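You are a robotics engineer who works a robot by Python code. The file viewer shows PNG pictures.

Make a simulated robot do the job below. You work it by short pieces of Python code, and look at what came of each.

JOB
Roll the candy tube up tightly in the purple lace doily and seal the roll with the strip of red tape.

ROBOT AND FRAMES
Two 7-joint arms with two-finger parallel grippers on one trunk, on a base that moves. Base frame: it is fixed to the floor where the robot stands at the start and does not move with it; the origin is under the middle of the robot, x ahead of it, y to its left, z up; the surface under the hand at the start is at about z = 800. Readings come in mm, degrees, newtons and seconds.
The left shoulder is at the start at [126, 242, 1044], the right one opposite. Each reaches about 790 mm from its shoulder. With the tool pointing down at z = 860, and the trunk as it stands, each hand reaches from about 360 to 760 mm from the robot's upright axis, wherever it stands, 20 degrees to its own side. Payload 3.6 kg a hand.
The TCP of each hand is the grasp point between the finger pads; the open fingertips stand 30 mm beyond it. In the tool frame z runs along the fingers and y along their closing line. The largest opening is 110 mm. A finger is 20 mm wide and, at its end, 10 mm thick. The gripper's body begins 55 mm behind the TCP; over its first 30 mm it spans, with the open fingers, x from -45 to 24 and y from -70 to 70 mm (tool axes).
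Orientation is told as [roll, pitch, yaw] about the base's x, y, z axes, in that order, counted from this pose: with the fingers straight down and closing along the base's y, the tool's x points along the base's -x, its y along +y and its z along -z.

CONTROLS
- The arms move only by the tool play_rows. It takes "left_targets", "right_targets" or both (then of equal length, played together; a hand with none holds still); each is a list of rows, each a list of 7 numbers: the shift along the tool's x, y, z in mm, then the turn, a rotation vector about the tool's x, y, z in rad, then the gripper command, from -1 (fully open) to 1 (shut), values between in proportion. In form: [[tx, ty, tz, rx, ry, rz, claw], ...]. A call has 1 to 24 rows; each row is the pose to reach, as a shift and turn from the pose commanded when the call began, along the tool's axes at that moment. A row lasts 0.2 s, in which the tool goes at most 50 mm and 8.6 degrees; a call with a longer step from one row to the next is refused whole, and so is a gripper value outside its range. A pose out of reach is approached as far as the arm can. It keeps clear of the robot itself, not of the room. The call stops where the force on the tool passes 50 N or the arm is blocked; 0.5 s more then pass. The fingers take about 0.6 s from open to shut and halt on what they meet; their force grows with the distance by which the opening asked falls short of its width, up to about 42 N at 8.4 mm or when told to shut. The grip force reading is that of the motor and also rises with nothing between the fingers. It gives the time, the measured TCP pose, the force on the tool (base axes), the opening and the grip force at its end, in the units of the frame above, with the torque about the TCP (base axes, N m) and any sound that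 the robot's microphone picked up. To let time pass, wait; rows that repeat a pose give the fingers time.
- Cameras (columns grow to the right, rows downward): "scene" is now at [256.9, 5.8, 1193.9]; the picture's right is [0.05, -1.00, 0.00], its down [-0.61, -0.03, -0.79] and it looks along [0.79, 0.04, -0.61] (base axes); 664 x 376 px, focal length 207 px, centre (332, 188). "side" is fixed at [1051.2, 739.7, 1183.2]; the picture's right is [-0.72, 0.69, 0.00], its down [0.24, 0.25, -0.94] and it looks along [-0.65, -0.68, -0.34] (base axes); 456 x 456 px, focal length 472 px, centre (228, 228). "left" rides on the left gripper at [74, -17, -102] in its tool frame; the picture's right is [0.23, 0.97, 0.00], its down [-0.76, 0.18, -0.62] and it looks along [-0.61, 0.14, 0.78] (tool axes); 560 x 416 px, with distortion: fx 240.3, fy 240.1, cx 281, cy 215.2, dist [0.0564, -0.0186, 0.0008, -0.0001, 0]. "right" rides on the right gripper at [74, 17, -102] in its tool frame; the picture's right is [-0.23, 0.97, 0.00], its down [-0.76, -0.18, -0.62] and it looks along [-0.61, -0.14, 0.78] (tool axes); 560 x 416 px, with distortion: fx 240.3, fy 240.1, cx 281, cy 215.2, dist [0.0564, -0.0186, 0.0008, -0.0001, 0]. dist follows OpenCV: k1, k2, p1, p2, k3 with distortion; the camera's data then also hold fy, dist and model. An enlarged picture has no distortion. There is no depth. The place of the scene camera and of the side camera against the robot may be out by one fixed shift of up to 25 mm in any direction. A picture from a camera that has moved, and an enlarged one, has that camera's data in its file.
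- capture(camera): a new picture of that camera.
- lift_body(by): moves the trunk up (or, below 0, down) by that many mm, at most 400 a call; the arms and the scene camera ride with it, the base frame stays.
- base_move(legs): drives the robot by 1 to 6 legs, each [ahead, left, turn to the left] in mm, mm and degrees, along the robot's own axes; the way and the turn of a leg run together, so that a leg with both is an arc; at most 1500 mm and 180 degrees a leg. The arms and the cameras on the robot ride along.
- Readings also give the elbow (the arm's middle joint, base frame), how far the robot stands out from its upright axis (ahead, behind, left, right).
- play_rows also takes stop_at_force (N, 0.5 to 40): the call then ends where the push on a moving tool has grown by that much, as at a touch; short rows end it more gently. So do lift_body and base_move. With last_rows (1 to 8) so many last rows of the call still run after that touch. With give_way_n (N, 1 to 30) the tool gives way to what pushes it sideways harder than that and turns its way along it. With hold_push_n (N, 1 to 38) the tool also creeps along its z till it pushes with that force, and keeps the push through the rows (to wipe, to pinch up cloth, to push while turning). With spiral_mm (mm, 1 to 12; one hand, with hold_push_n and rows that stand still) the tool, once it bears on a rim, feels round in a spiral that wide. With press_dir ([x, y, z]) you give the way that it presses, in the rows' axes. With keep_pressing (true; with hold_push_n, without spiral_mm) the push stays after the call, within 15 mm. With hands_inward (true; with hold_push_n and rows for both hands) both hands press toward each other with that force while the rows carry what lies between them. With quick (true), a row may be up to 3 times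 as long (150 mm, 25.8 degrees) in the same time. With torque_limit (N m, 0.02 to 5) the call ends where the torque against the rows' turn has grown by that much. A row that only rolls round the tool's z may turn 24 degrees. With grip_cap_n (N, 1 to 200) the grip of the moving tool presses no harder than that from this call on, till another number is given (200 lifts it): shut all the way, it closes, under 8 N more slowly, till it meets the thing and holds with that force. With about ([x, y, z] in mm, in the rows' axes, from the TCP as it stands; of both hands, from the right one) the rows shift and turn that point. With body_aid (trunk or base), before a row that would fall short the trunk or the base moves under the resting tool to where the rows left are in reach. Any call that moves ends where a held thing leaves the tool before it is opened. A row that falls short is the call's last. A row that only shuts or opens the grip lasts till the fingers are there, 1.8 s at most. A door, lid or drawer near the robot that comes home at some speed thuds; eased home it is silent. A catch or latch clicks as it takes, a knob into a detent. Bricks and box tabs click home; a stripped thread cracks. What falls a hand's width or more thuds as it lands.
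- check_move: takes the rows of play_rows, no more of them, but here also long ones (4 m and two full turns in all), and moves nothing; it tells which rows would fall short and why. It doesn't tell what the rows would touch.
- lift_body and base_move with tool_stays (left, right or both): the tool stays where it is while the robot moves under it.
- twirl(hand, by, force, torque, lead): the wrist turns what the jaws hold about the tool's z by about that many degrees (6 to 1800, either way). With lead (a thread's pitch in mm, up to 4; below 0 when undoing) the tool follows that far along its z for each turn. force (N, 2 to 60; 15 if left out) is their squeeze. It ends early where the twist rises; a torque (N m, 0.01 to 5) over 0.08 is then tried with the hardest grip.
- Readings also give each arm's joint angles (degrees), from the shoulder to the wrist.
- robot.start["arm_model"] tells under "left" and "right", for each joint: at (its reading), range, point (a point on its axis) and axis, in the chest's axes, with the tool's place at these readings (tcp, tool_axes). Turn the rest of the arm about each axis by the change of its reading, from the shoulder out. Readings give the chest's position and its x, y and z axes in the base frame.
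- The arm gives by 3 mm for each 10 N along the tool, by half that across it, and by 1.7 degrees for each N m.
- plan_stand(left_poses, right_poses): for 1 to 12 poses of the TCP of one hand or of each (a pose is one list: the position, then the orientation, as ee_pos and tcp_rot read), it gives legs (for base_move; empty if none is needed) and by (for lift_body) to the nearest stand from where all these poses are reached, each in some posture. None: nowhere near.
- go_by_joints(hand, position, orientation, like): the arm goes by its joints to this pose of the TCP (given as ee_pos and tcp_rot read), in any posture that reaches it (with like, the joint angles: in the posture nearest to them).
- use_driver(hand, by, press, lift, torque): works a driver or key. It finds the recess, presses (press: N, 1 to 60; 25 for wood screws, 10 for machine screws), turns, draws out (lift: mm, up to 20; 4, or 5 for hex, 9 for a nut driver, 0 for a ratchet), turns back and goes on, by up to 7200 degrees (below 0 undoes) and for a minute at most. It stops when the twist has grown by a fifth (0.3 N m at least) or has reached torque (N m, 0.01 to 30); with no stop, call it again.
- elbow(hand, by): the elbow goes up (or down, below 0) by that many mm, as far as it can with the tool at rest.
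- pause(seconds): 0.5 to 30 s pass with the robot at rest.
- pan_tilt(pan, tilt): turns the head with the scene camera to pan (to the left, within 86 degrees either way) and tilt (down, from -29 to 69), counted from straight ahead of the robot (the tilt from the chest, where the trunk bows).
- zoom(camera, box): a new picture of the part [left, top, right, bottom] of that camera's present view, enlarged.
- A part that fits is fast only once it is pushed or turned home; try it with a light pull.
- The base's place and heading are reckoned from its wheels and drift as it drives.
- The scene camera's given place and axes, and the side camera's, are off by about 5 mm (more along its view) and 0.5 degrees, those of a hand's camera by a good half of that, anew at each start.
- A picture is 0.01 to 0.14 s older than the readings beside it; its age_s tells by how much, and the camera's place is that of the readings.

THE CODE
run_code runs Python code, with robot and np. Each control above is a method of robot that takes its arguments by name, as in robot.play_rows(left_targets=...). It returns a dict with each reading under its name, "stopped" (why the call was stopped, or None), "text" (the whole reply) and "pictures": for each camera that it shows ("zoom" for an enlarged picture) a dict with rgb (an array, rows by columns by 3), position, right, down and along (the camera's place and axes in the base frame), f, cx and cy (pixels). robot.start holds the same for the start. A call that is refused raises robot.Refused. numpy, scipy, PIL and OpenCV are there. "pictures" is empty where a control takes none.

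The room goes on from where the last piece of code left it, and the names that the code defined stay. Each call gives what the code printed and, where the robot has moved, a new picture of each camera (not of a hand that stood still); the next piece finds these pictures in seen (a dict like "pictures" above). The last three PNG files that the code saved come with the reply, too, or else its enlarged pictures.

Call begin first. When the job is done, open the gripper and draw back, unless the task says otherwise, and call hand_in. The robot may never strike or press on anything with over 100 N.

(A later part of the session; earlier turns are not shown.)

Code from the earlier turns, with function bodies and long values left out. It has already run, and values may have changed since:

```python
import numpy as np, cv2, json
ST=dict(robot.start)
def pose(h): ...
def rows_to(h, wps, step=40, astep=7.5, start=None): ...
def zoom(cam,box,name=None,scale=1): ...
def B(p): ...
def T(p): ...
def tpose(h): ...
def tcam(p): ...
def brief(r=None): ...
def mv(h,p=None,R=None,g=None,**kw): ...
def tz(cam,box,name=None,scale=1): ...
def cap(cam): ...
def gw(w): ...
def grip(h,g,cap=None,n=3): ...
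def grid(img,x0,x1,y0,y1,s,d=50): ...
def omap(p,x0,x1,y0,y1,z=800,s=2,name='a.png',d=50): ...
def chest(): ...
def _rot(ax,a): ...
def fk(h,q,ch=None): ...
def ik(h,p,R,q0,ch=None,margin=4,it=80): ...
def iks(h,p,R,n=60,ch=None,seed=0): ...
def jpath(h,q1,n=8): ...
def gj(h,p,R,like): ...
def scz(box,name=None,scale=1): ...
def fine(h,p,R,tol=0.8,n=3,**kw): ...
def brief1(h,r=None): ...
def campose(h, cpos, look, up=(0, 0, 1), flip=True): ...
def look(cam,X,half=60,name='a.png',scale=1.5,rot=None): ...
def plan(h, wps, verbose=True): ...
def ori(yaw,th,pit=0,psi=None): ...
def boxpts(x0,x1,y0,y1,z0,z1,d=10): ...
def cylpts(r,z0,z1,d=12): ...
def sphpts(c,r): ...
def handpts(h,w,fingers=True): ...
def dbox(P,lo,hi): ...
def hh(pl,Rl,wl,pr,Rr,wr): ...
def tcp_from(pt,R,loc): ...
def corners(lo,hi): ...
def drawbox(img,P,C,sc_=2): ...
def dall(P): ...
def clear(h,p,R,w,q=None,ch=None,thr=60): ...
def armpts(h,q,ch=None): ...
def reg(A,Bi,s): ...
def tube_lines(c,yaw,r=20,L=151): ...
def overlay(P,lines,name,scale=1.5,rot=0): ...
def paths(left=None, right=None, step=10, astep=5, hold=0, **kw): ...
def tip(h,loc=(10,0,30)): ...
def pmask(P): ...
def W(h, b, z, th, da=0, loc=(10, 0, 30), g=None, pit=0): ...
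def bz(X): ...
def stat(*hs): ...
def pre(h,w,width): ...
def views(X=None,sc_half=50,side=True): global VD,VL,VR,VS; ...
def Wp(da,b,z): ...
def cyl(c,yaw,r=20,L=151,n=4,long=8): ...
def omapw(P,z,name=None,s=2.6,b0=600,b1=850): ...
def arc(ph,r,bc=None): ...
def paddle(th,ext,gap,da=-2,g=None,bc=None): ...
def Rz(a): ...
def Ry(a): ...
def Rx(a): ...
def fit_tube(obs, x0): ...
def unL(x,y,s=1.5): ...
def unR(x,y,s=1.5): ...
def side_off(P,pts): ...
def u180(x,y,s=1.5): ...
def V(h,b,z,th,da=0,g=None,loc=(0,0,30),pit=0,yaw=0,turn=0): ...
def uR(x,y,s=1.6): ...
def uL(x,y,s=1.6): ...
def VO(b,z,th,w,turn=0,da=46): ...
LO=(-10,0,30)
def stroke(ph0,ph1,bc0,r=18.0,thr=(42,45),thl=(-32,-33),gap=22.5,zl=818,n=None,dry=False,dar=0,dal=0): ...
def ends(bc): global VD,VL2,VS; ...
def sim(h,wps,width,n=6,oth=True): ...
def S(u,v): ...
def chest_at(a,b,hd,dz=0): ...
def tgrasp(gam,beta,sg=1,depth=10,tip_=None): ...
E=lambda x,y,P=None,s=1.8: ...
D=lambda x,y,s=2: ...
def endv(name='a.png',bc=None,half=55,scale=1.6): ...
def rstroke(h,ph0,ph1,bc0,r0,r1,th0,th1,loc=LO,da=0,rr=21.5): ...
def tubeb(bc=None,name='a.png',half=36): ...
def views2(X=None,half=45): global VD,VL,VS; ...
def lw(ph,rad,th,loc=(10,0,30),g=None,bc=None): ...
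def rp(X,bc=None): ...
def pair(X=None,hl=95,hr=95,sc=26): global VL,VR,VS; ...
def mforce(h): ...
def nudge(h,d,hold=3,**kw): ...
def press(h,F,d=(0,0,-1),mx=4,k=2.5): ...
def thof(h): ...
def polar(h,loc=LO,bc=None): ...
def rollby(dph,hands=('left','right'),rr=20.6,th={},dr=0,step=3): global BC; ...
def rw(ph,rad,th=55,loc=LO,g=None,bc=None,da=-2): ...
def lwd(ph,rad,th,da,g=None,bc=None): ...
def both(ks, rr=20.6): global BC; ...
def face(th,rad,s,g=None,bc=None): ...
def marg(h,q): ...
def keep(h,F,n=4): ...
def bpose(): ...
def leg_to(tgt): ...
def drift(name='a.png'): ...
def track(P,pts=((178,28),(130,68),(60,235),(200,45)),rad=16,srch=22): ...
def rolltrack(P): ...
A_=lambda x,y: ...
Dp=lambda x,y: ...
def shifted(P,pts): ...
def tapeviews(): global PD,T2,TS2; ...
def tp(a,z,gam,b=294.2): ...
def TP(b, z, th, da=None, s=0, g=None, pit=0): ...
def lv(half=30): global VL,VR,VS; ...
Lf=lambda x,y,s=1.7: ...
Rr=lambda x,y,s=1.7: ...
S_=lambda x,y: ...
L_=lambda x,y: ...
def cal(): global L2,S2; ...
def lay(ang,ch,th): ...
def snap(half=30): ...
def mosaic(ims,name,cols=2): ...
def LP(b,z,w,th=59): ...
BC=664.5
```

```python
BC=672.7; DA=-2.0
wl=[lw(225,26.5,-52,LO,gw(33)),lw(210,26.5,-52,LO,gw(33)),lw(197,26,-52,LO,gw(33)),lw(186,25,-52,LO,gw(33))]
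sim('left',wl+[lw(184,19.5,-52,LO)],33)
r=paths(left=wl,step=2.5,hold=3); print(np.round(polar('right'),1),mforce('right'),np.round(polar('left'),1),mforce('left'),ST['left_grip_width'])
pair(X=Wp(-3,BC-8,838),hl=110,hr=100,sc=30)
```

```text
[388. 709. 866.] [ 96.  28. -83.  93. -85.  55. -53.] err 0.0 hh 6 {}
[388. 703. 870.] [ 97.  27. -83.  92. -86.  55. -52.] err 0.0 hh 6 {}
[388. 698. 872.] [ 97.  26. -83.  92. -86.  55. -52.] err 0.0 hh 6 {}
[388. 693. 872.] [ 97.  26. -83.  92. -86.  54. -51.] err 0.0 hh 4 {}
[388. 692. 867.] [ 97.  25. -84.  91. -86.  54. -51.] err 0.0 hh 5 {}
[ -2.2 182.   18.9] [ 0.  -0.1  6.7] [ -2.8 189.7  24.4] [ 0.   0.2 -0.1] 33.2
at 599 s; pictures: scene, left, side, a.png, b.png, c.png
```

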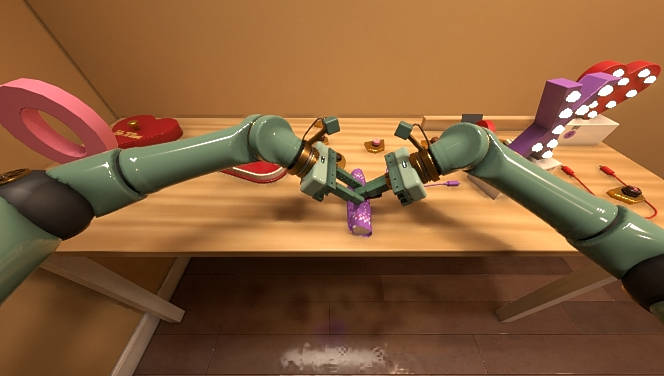

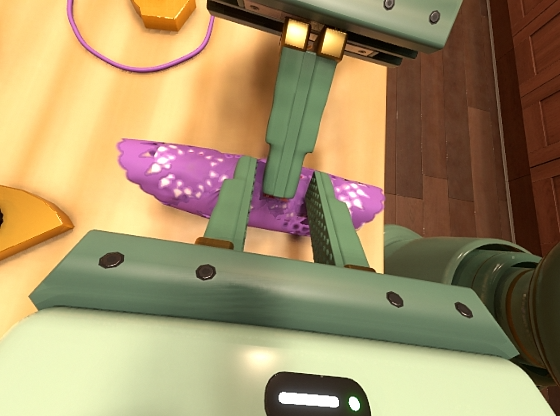

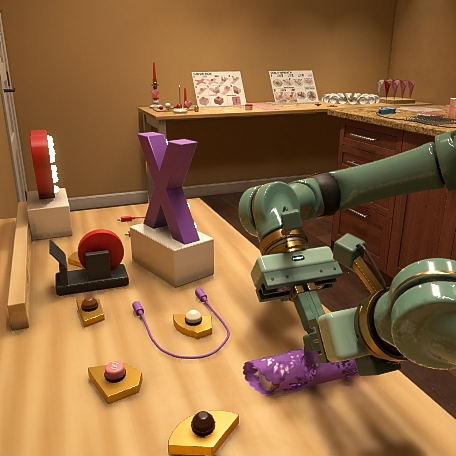

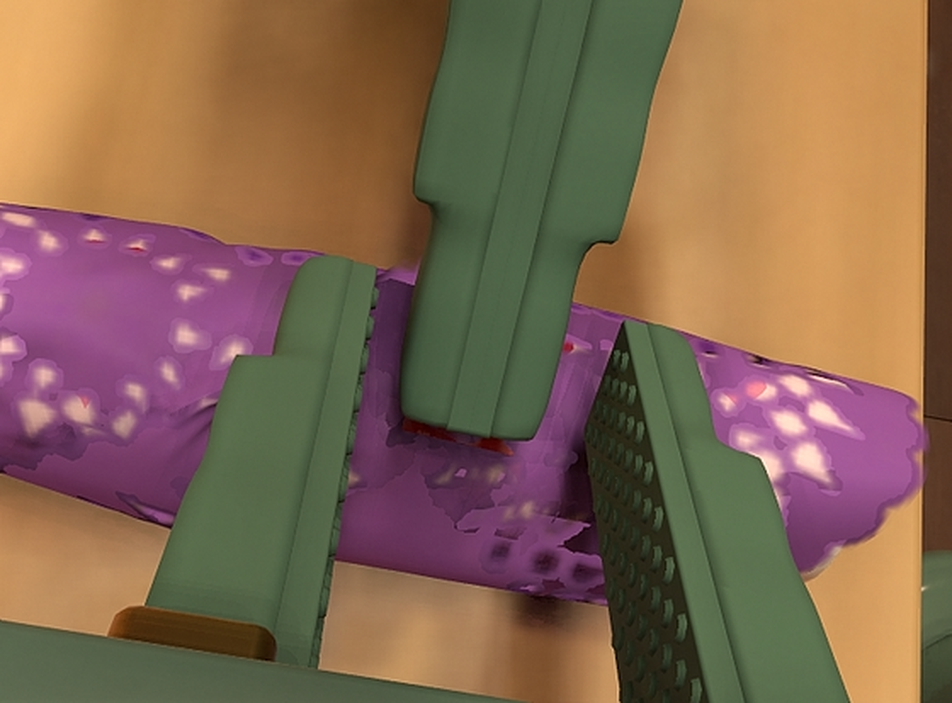

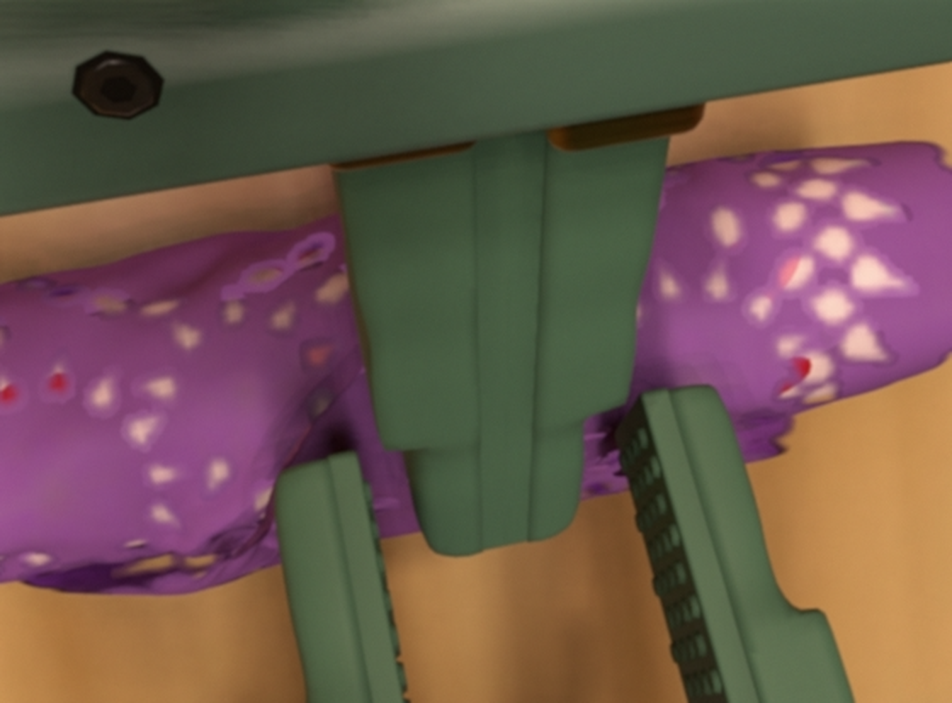

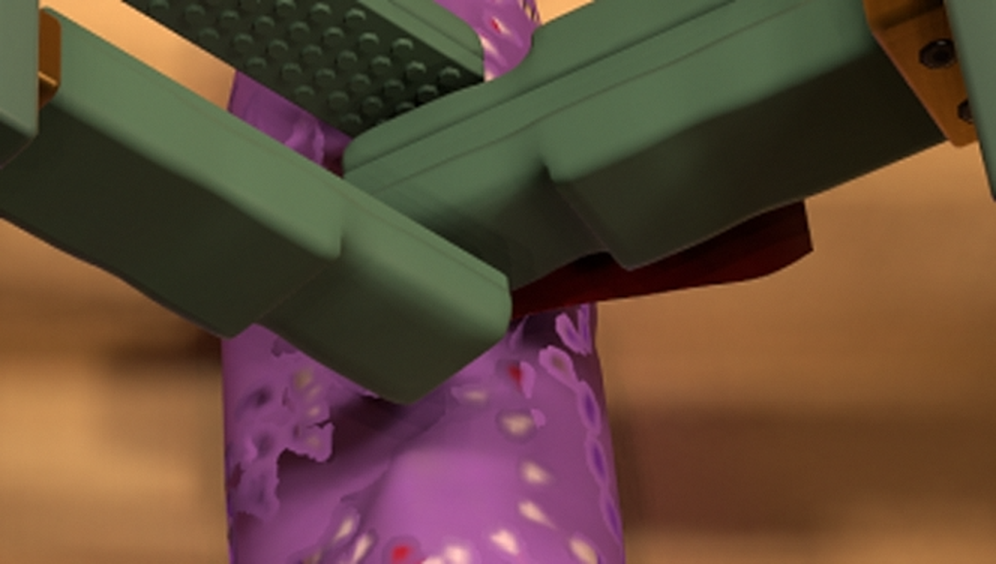

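```python
DA=-2.6
r=paths(left=[lw(185,24.5,-52,LO,gw(28))],step=1,hold=4); print(np.round(polar('right'),1),mforce('right'),np.round(polar('left'),1),mforce('left'),ST['left_grip_width'])
r=paths(left=[lw(183,21.5,-52,LO)],step=1,hold=3); print(np.round(polar('right'),1),mforce('right'),np.round(polar('left'),1),mforce('left'))
press('left',6.5,mx=5)
keep('left',7.5)
print(np.round(polar('right'),1),mforce('right'),np.round(polar('left'),1),mforce('left'))
pair(X=Wp(-3,BC-8,838),hl=110,hr=100,sc=30)
```

```text
[ -2.2 182.   18.9] [-0.4  0.4  6.3] [ -2.6 182.8  24.5] [-0.2  0.1  0.1] 27.9
[ -2.2 182.   18.9] [-0.2  0.4  6.5] [ -2.9 185.1  21.8] [0.2 0.3 0.4]
  press 1.2 [ -2.7 674.7 842.2] [-0.  -0.2 -0.2]
  press 2.4 [ -2.4 674.4 840.9] [-0.4 -0.3  0.4]
  press 3.6 [ -2.2 675.4 840.8] [-0.3 -0.1  2.5]
  press 4.8 [ -2.1 675.3 840.6] [-0.2 -0.1  5. ]
  press 5.4 [ -2.2 675.4 840.6] [-0.8 -0.4  5.1]
[ -2.3 182.6  19. ] [0.6 0.8 5.7] [ -2.2 187.6  20. ] [-0.3 -0.5  6.6]
at 608 s; pictures: scene, left, side, a.png, b.png, c.png
```

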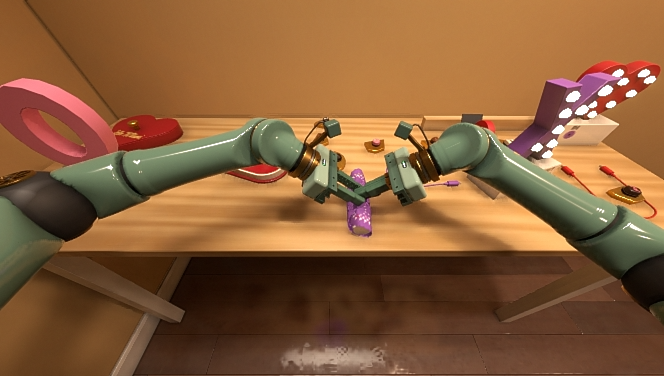

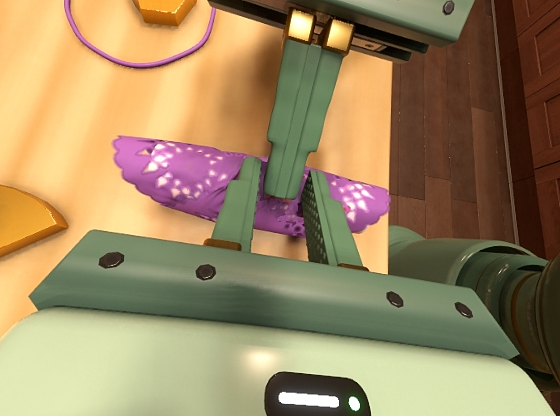

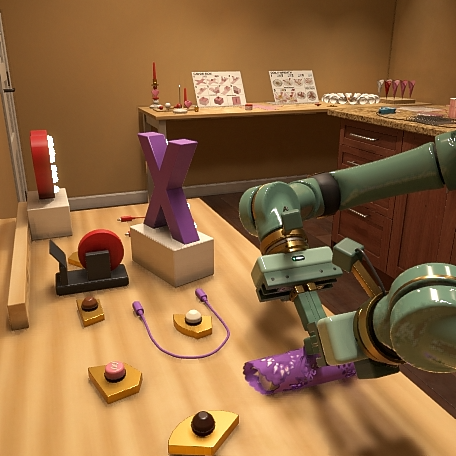

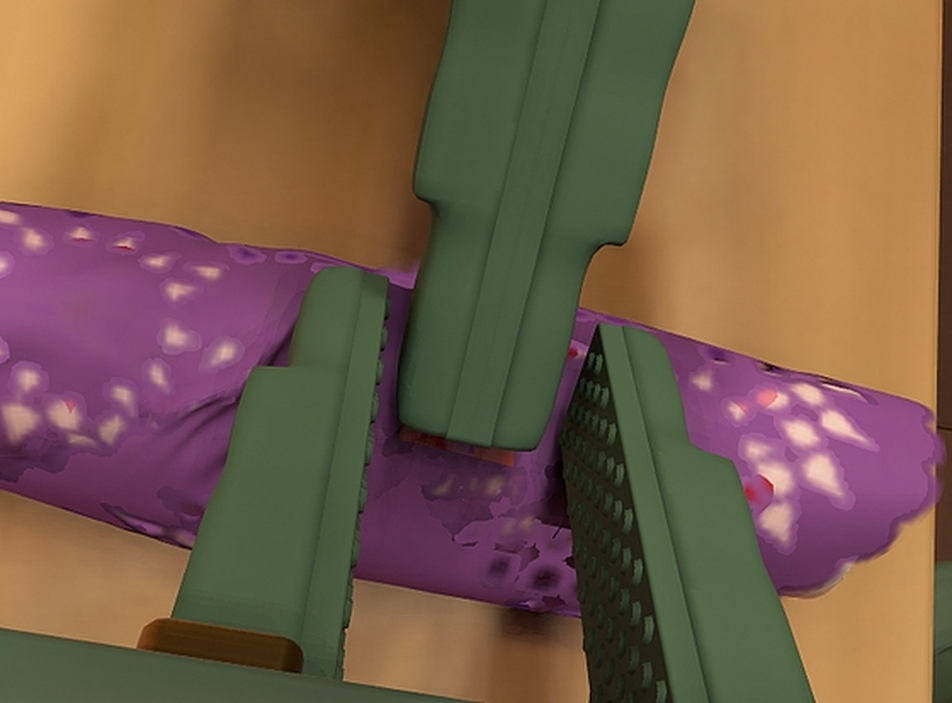

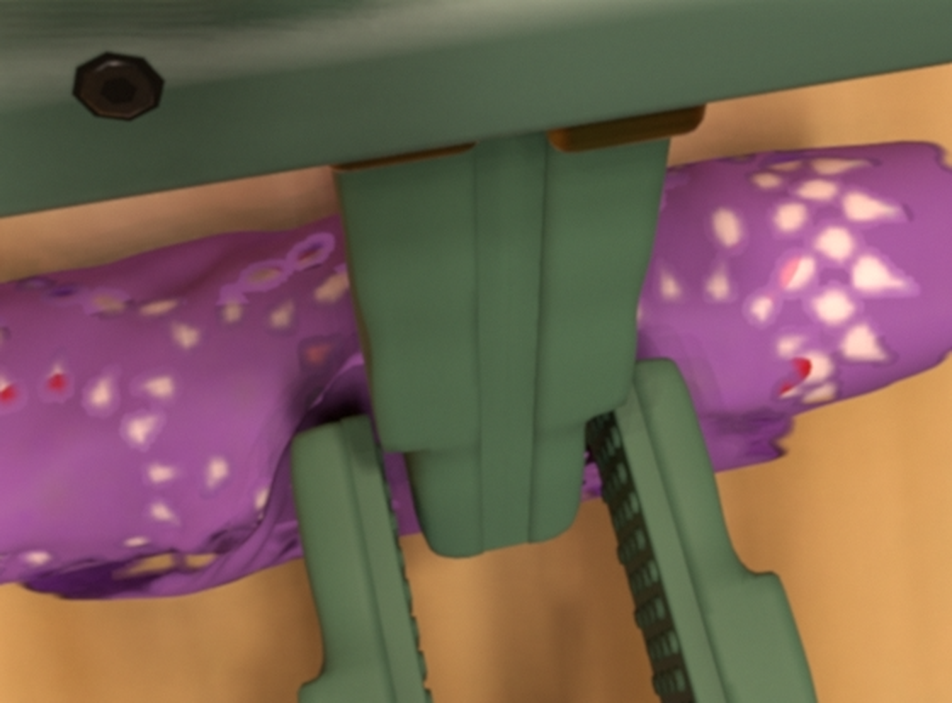

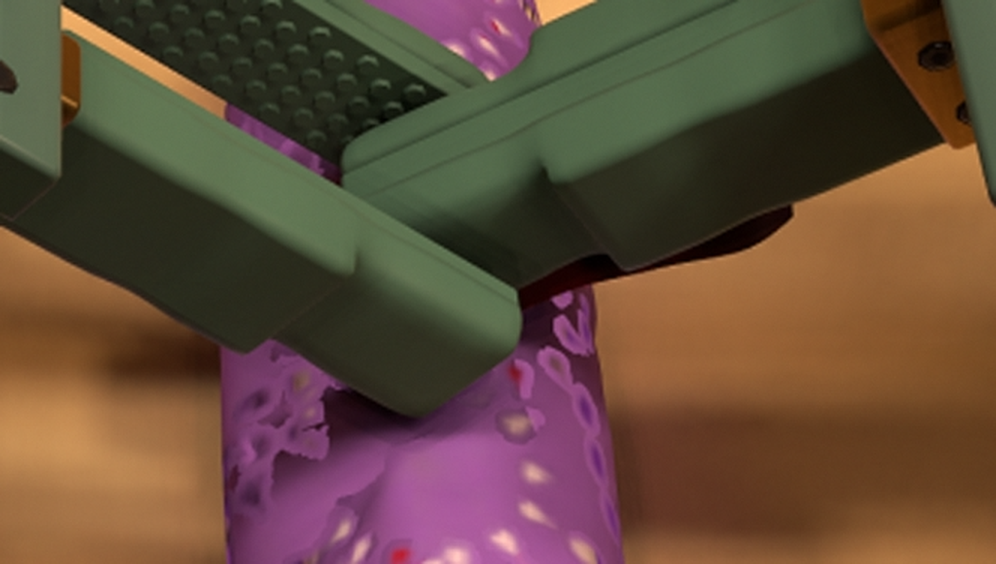

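```python
s0=snap()
for i in range(3):
    nudge('right',[0,-0.3,2.0],hold=2); print(np.round(polar('right'),1),mforce('right'),np.round(polar('left'),1),mforce('left'))
s1=snap()
mosaic([s0[1],s1[1]],'a.png'); mosaic([s0[0],s1[0]],'b.png',1)
VD=tz('side',[235,300,375,420],'c.png',1.8)
```

```text
[ -1.9 181.1  19.1] [-0.9  1.7  2.1] [ -1.9 187.   19.9] [-0.  -1.   6.5]
[ -1.1 175.6  20.1] [-0.2 -0.2  0. ] [ -2.1 188.3  19.9] [-0.9  0.6  7.1]
[ -2.  176.6  22. ] [-0.3 -0.2 -0.1] [ -2.1 188.3  19.9] [-0.7  0.6  7.2]
at 611 s; pictures: scene, right, side, a.png, b.png, c.png
```

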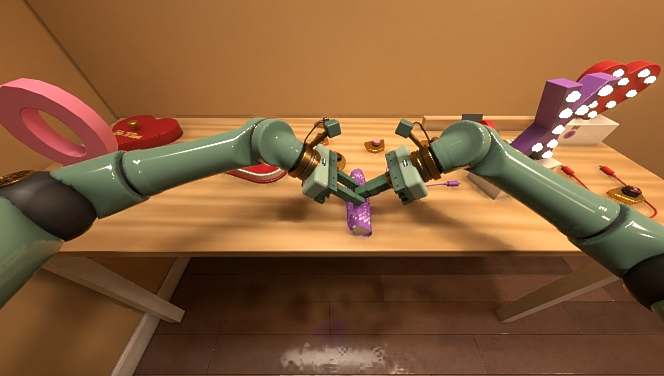

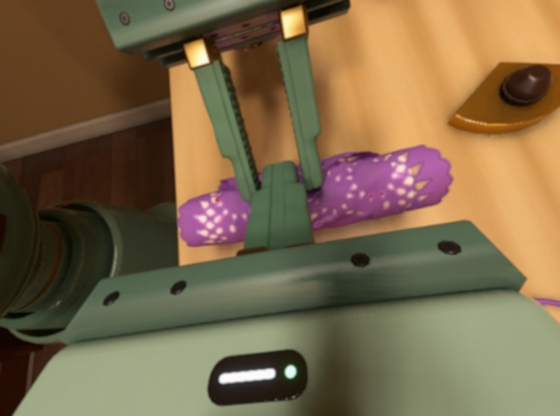

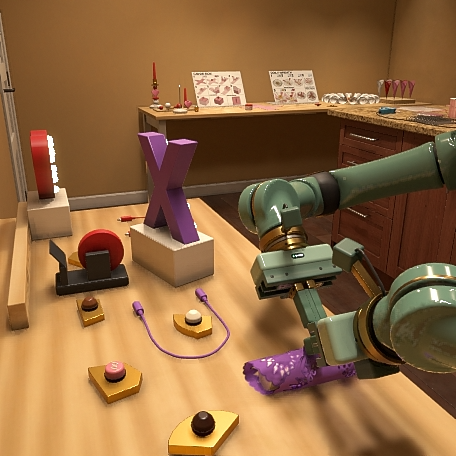

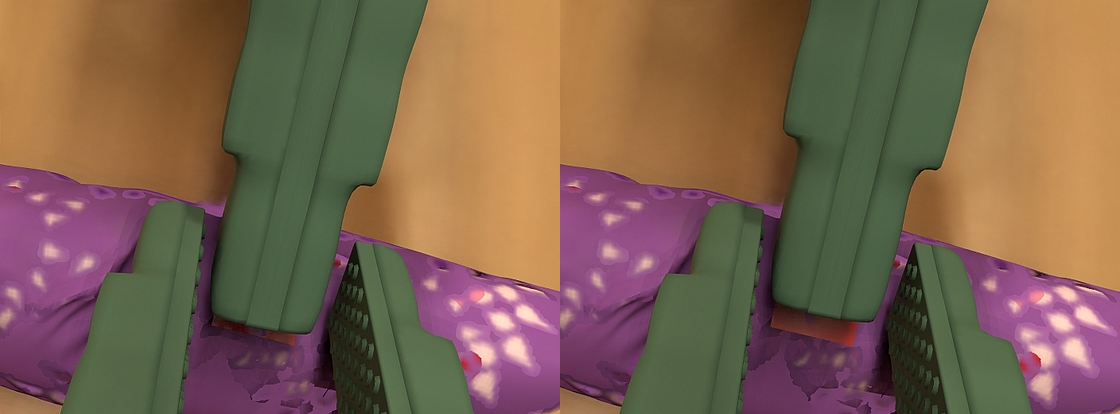

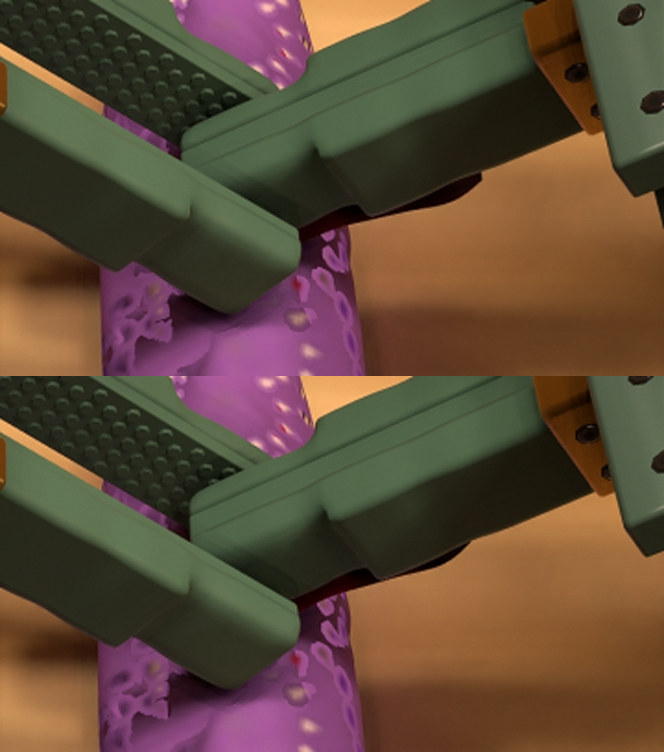

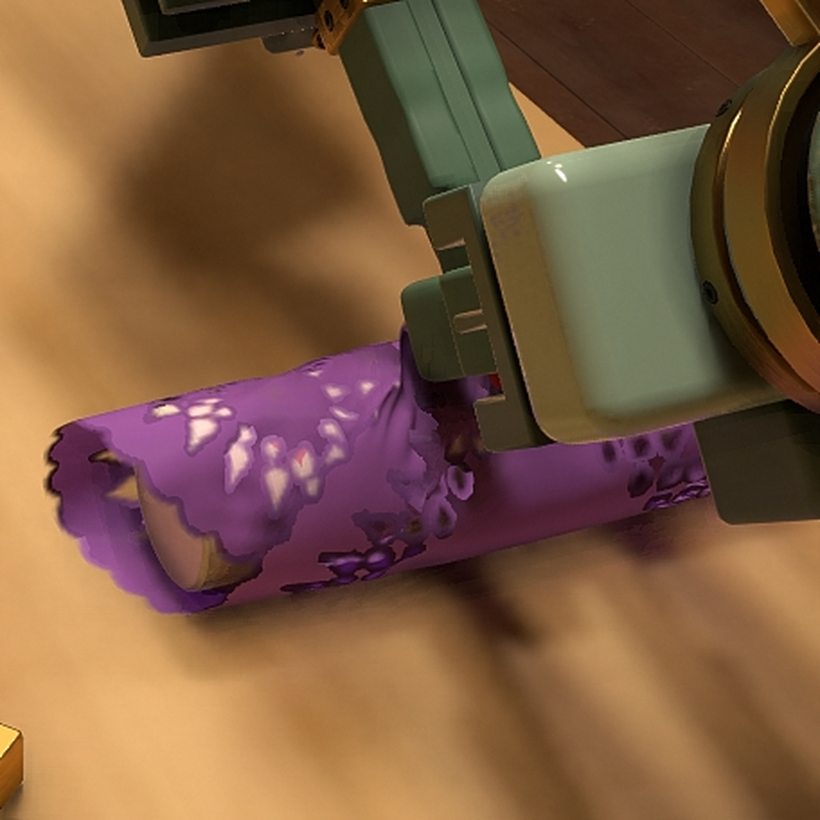

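```python
DR=-2.7
ims=[]
for ph in (166,156,146,138):
    r=paths(right=[rw(ph+5,22.8,55,da=DR),rw(ph,22.8,55,da=DR)],step=1.5,hold=3); f=mforce('right'); print(np.round(polar('right'),1),f,np.round(polar('left'),1),mforce('left'))
    ims.append(np.asarray(look('scene',Wp(-4,BC-20,838),30,None)['rgb']).astype(np.uint8))
    if np.linalg.norm(f)>2.5: break
mosaic(ims,'a.png')
VL=look('left',Wp(-3,BC-8,838),110,'b.png',1.7,rot=0)
VD=tz('side',[235,300,375,420],'c.png',1.8)
```

```text
[  0.5 167.1  23.1] [-0.1 -0.2 -0.1] [ -2.  188.3  19.9] [-0.7  0.5  7. ]
[ -5.7 154.3  22.4] [-0.2  0.9  0.6] [ -1.9 187.3  19.8] [-0.4 -0.3  7.1]
[ -2.9 151.9  21.5] [-0.3  1.   1. ] [ -1.9 187.2  19.9] [-0.5 -0.7  7. ]
[ -2.2 136.2  24.2] [-0.2 -0.   0.7] [ -2.1 187.8  19.9] [-0.5  0.1  7.6]
at 617 s; pictures: scene, right, side, a.png, b.png, c.png
```

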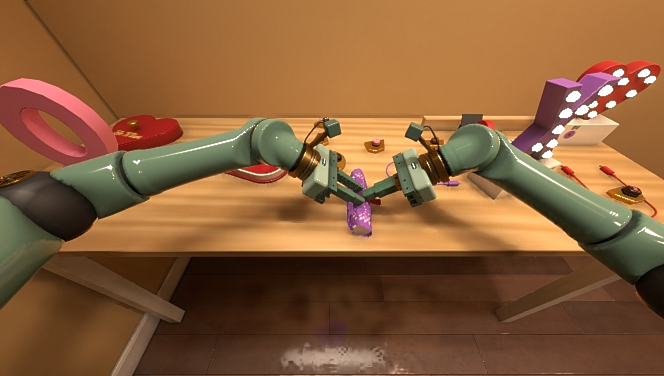

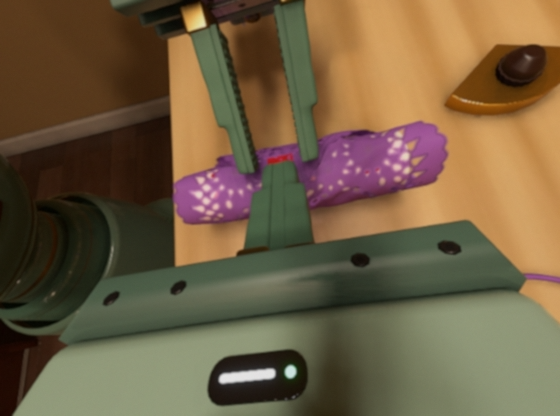

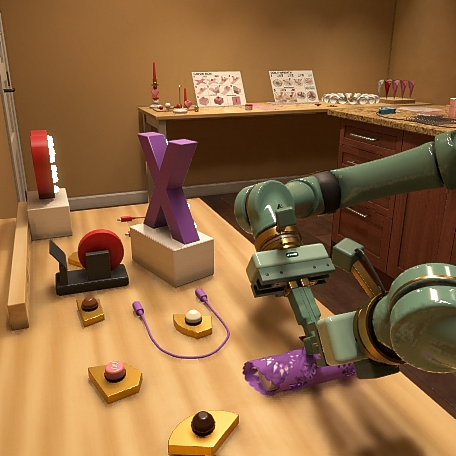

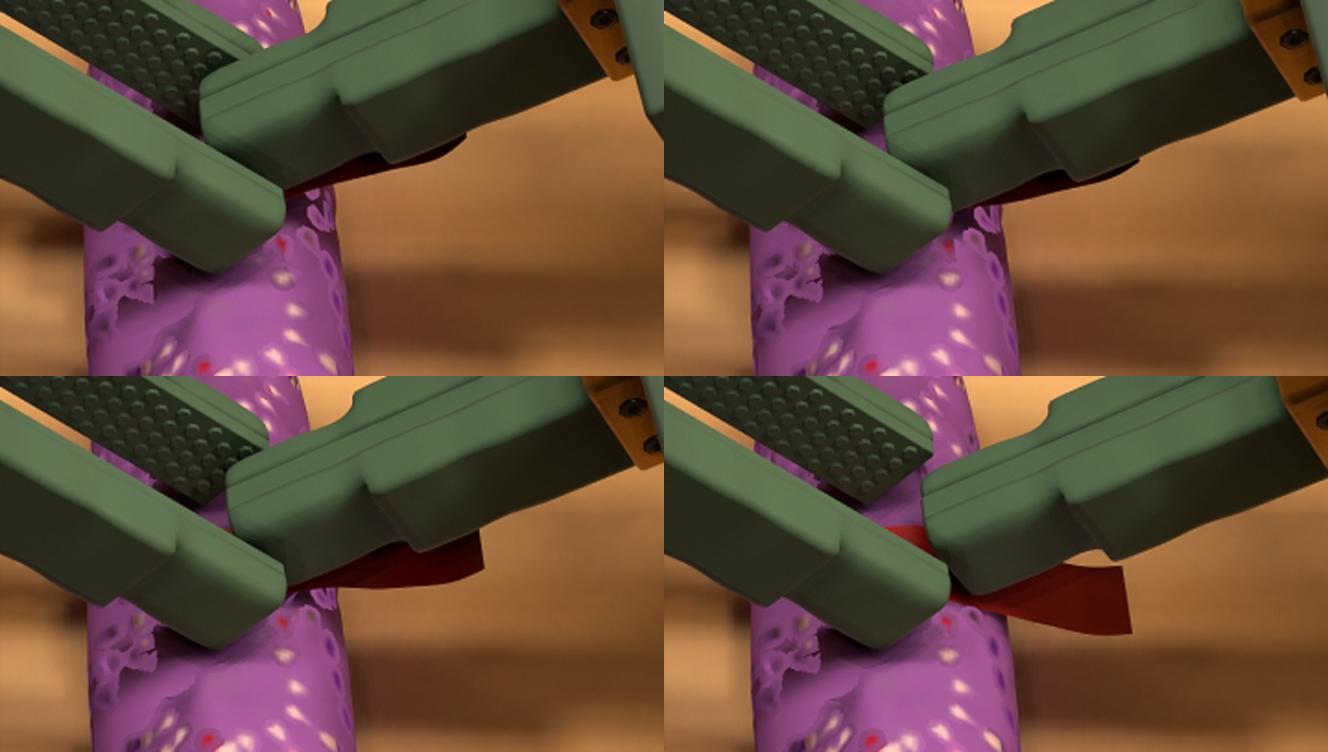

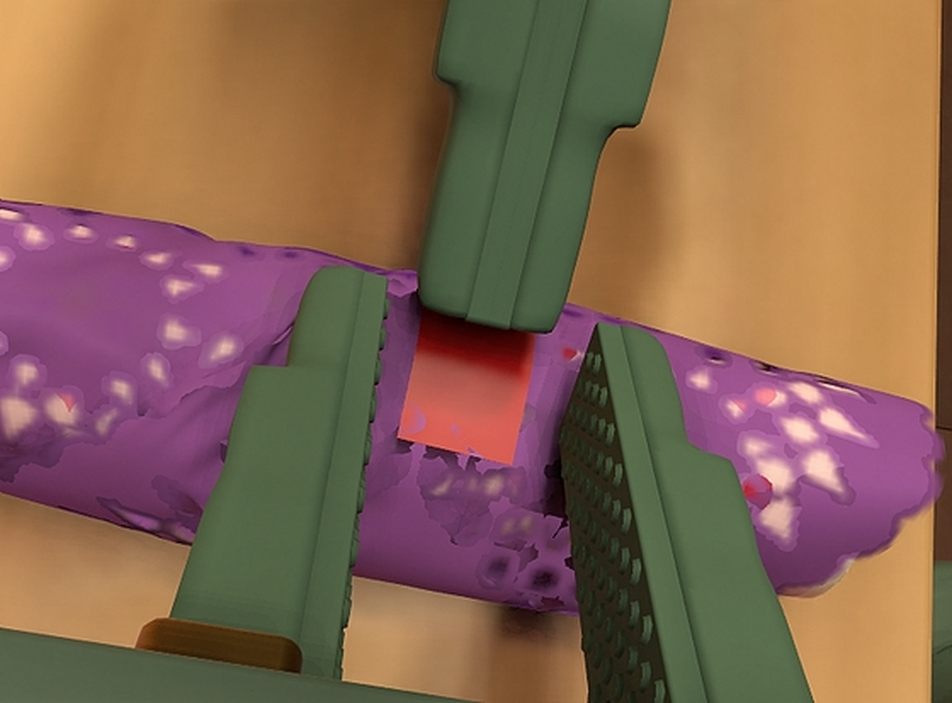

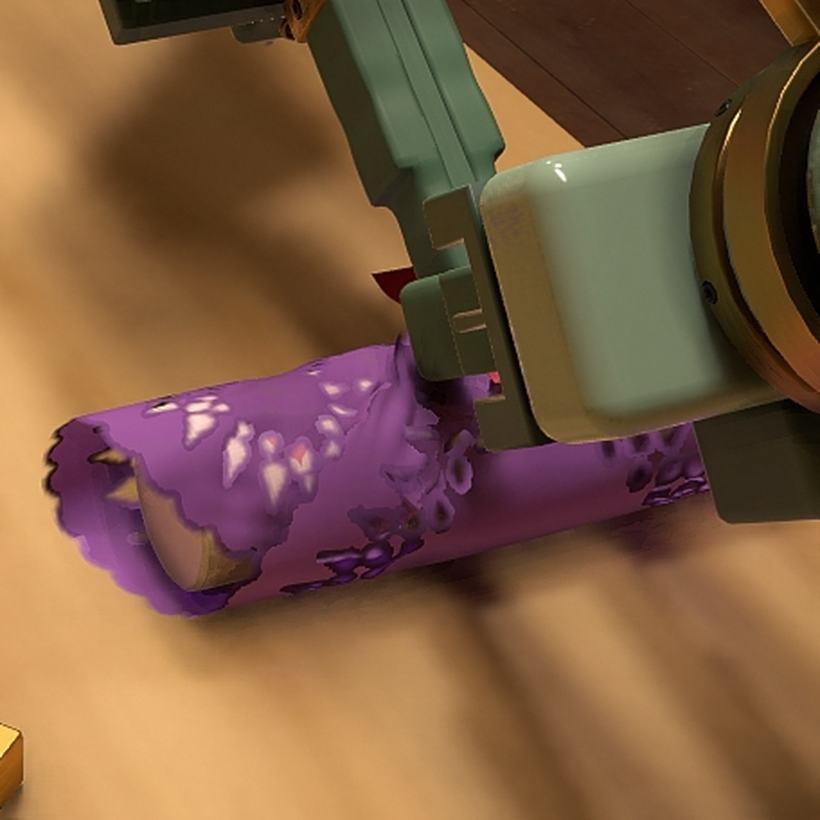

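```python
ph=np.radians(137); d=np.array([0,np.sin(ph),np.cos(ph)])
press('right',4.5,d=d,mx=6)
print(np.round(polar('right'),1),mforce('right'),np.round(polar('left'),1),mforce('left'))
VS=look('scene',Wp(-4,BC-20,835),30,'a.png',1.4)
VL=look('left',Wp(-3,BC-8,838),110,'b.png',1.7,rot=0)
P=tubeb(BC,'c.png')
```

```text
press 1.2 [ -1.5 656.5 837.2] [-0.1 -0.3  0.1]
  press 2.4 [ -1.4 657.8 837.3] [-0.2 -0.6  0.2]
  press 3.6 [ -1.4 658.2 836.9] [-0.2 -2.   2.6]
  press 4.1 [ -1.4 658.2 836.9] [-0.7 -2.2  3. ]
  press 4.5 [ -2.6 658.9 835.9] [-0.3 -3.7  4. ]
[ -2.6 137.6  20.5] [-0.3 -3.7  4. ] [ -2.7 190.5  18.6] [-0.7  2.5  6.7]
at 622 s; pictures: scene, side, a.png, b.png, c.png
```

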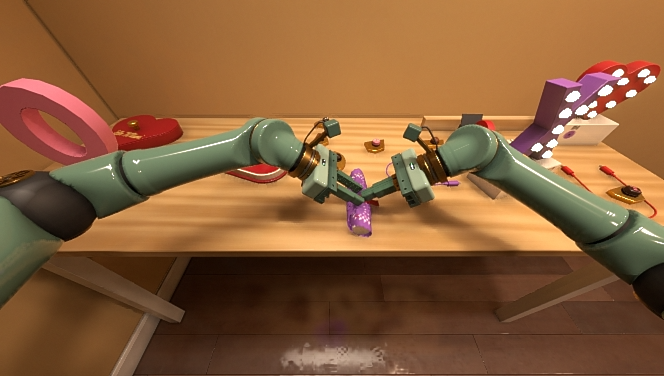

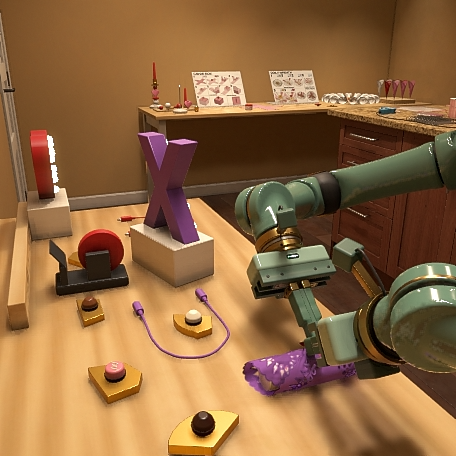

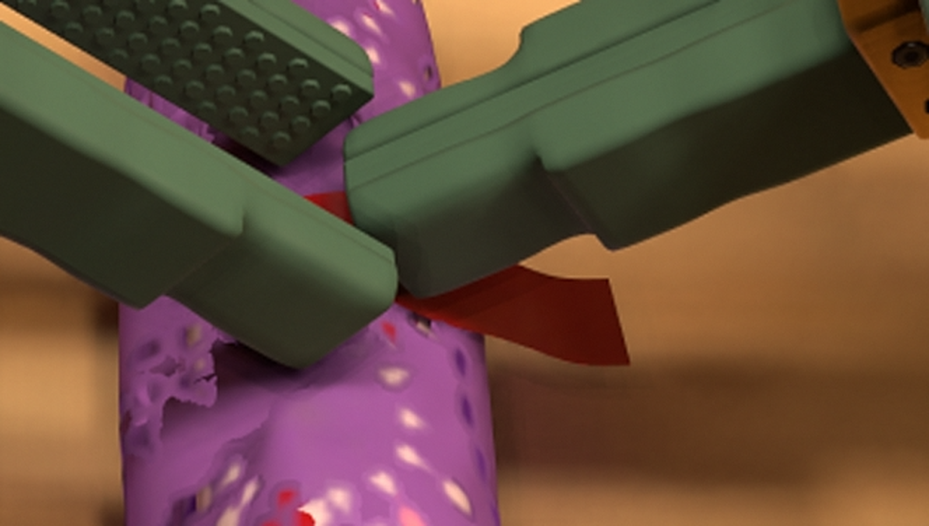

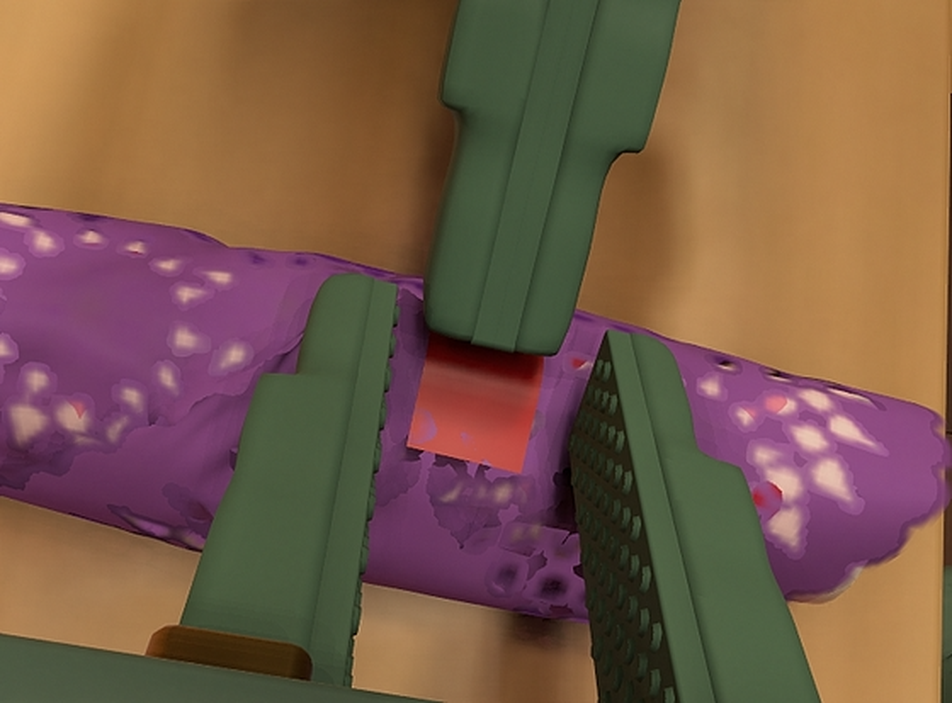

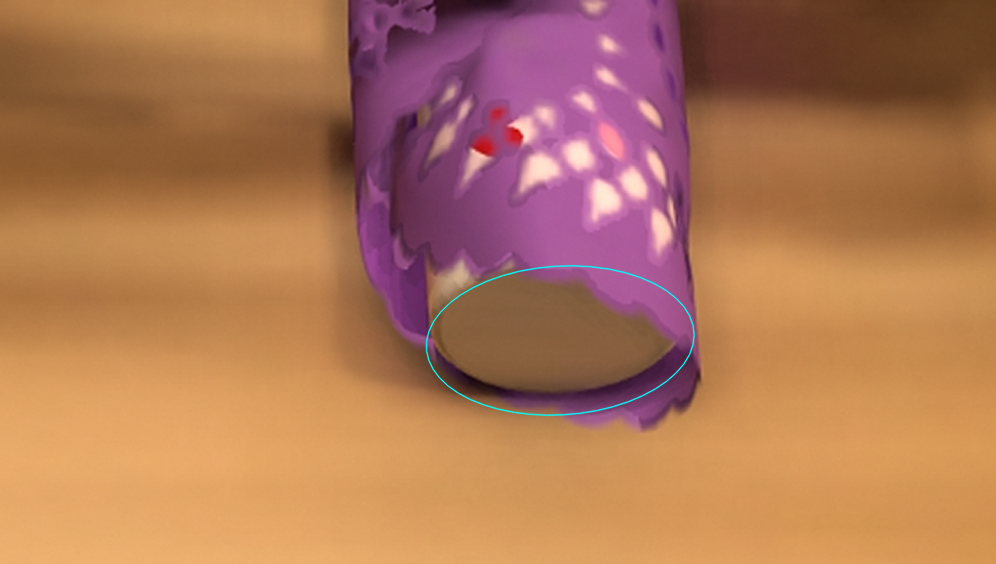

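```python
rollby(20,step=2,rr=19.5)
stat()
VS=look('scene',Wp(-4,BC-20,835),30,'a.png',1.4)
VL=look('left',Wp(-3,BC-8,838),110,'b.png',1.7,rot=0)
P=tubeb(BC,'c.png')
```

```text
left [ -3.6 208.8  17.1] [-0.6  2.7  4.7]
right [ -3.3 157.1  20.9] [ 1.  -1.6  4.2]
BC 679.5067840827779
t 624.1 stop None
 left: +x corner=[ -3.5 675.4 851.5] -x corner=[ -3.6 687.7 835.8] th=-51.7 F=[-0.4  3.2  4.6] w=27.9 gf=0.0 q=[ 96  28 -83  92 -86  55 -53] {}
 right: +x corner=[ -3.3 682.8 856.4] -x corner=[ -3.3 671.4 840. ] th=55.1 F=[ 1.  -1.3  4.5] w=0.2 gf=26.4 q=[ 77  43 -58 100 -92  72 -67] {}
 hands apart 4
at 624 s; pictures: scene, right, left, side, a.png, b.png, c.png
```

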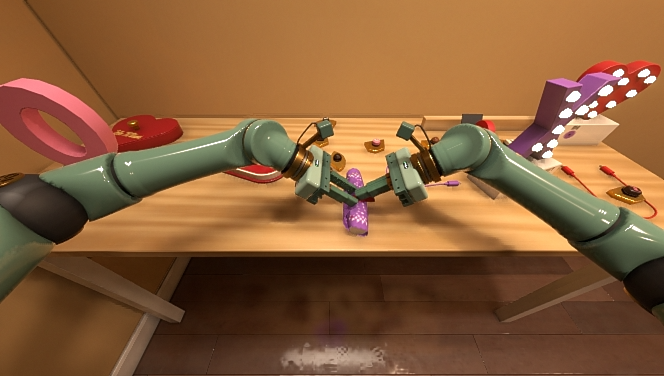

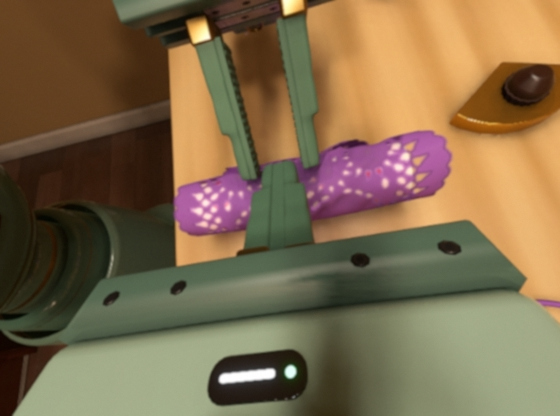

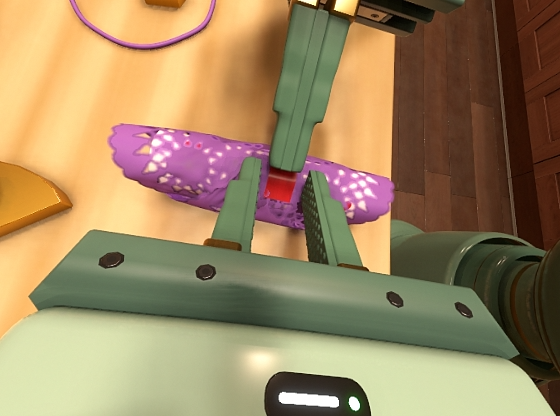

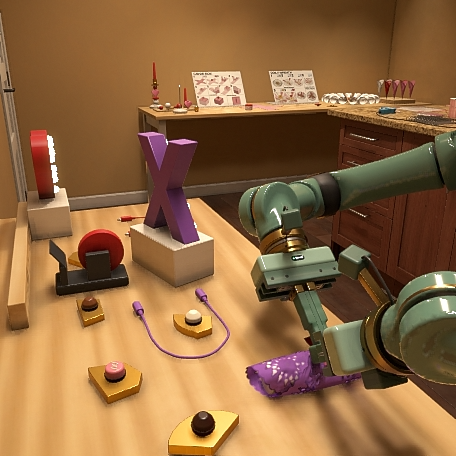

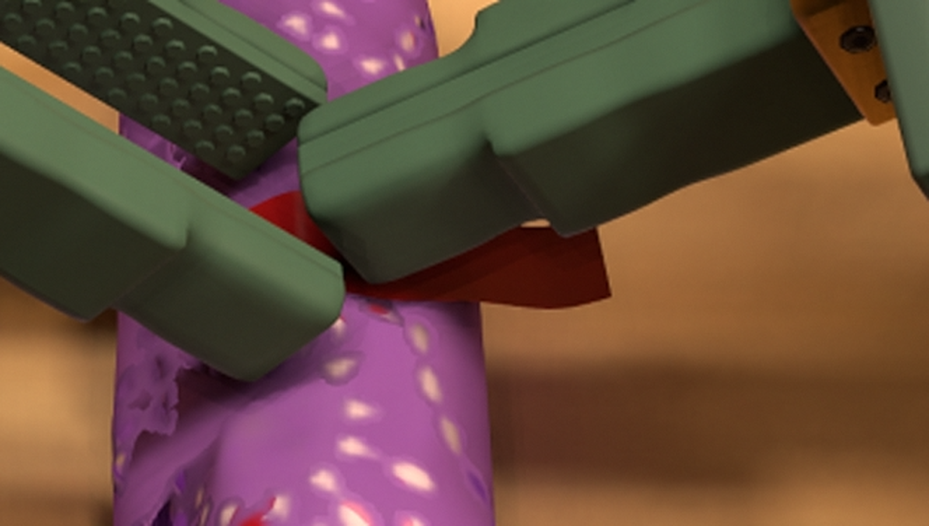

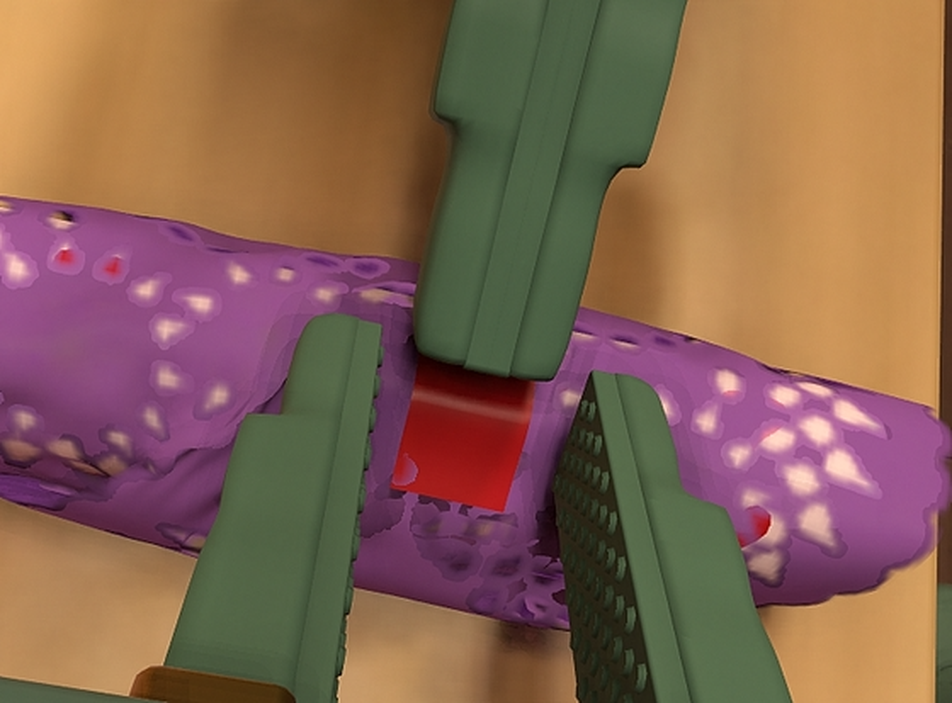

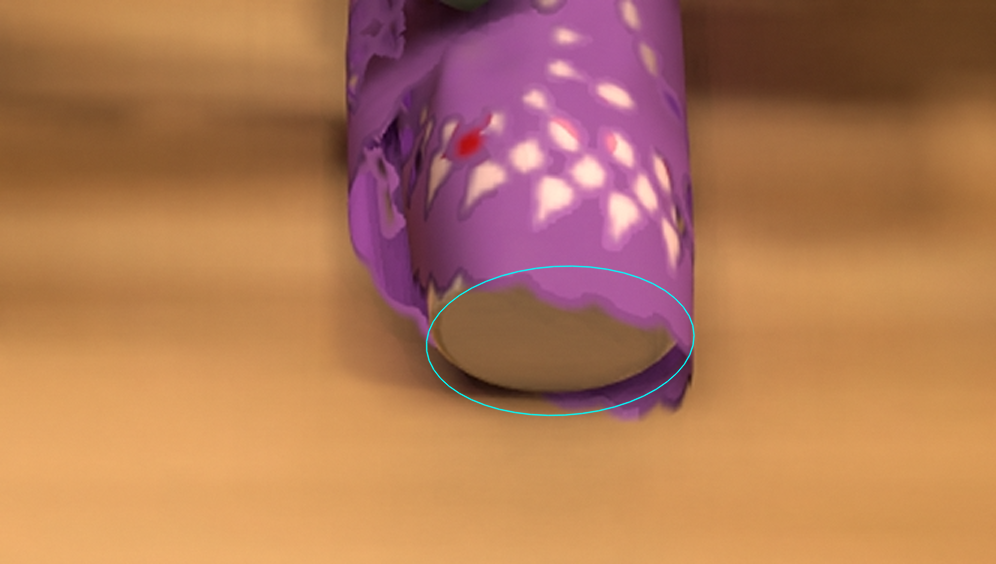

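```python
BC=679.6; DR=-3.2
keep('left',6,n=2)
def rface(rad,s,th=55,bc=None):
    b,z=arc(180-th,rad,bc); return W('right',b,z,th,DR,(s,0,30))
# commanded pose lies about 1.3 mm deeper than the measured one: allow for it
wr=[rw(156,24.2,55,da=DR),rw(146,24.2,55,da=DR),rw(136,24.2,55,da=DR),rw(125,24.2,55,da=DR),rface(24.2,-4),rface(23.5,-1)]
r=paths(right=wr,step=2.2,hold=2)
print(np.round(polar('right',(-1,0,30)),1),mforce('right'),np.round(polar('left'),1),mforce('left'))
ph=np.radians(125); d=np.array([0,np.sin(ph),np.cos(ph)])
press('right',5,d=d,mx=5)
print(np.round(polar('right',(-1,0,30)),1),mforce('right'),np.round(polar('left'),1),mforce('left'))
VS=look('scene',Wp(-4,BC-20,835),30,'a.png',1.4)
VL=look('left',Wp(-3,BC-8,838),110,'b.png',1.7,rot=0)
P=tubeb(BC,'c.png')
```

```text
[ -2.7 133.5  28.4] [ 0.5 -3.2 13.8] [ -3.9 224.4  11.7] [0.1 1.4 4.7]
  press 0.4 [ -2.7 653.7 832.8] [-0.9 -4.3 15. ]
[ -2.7 133.1  28.4] [-0.9 -4.3 15. ] [ -4.  225.9  11.6] [0.6 1.8 5.6]
at 629 s; pictures: scene, right, left, side, a.png, b.png, c.png
```

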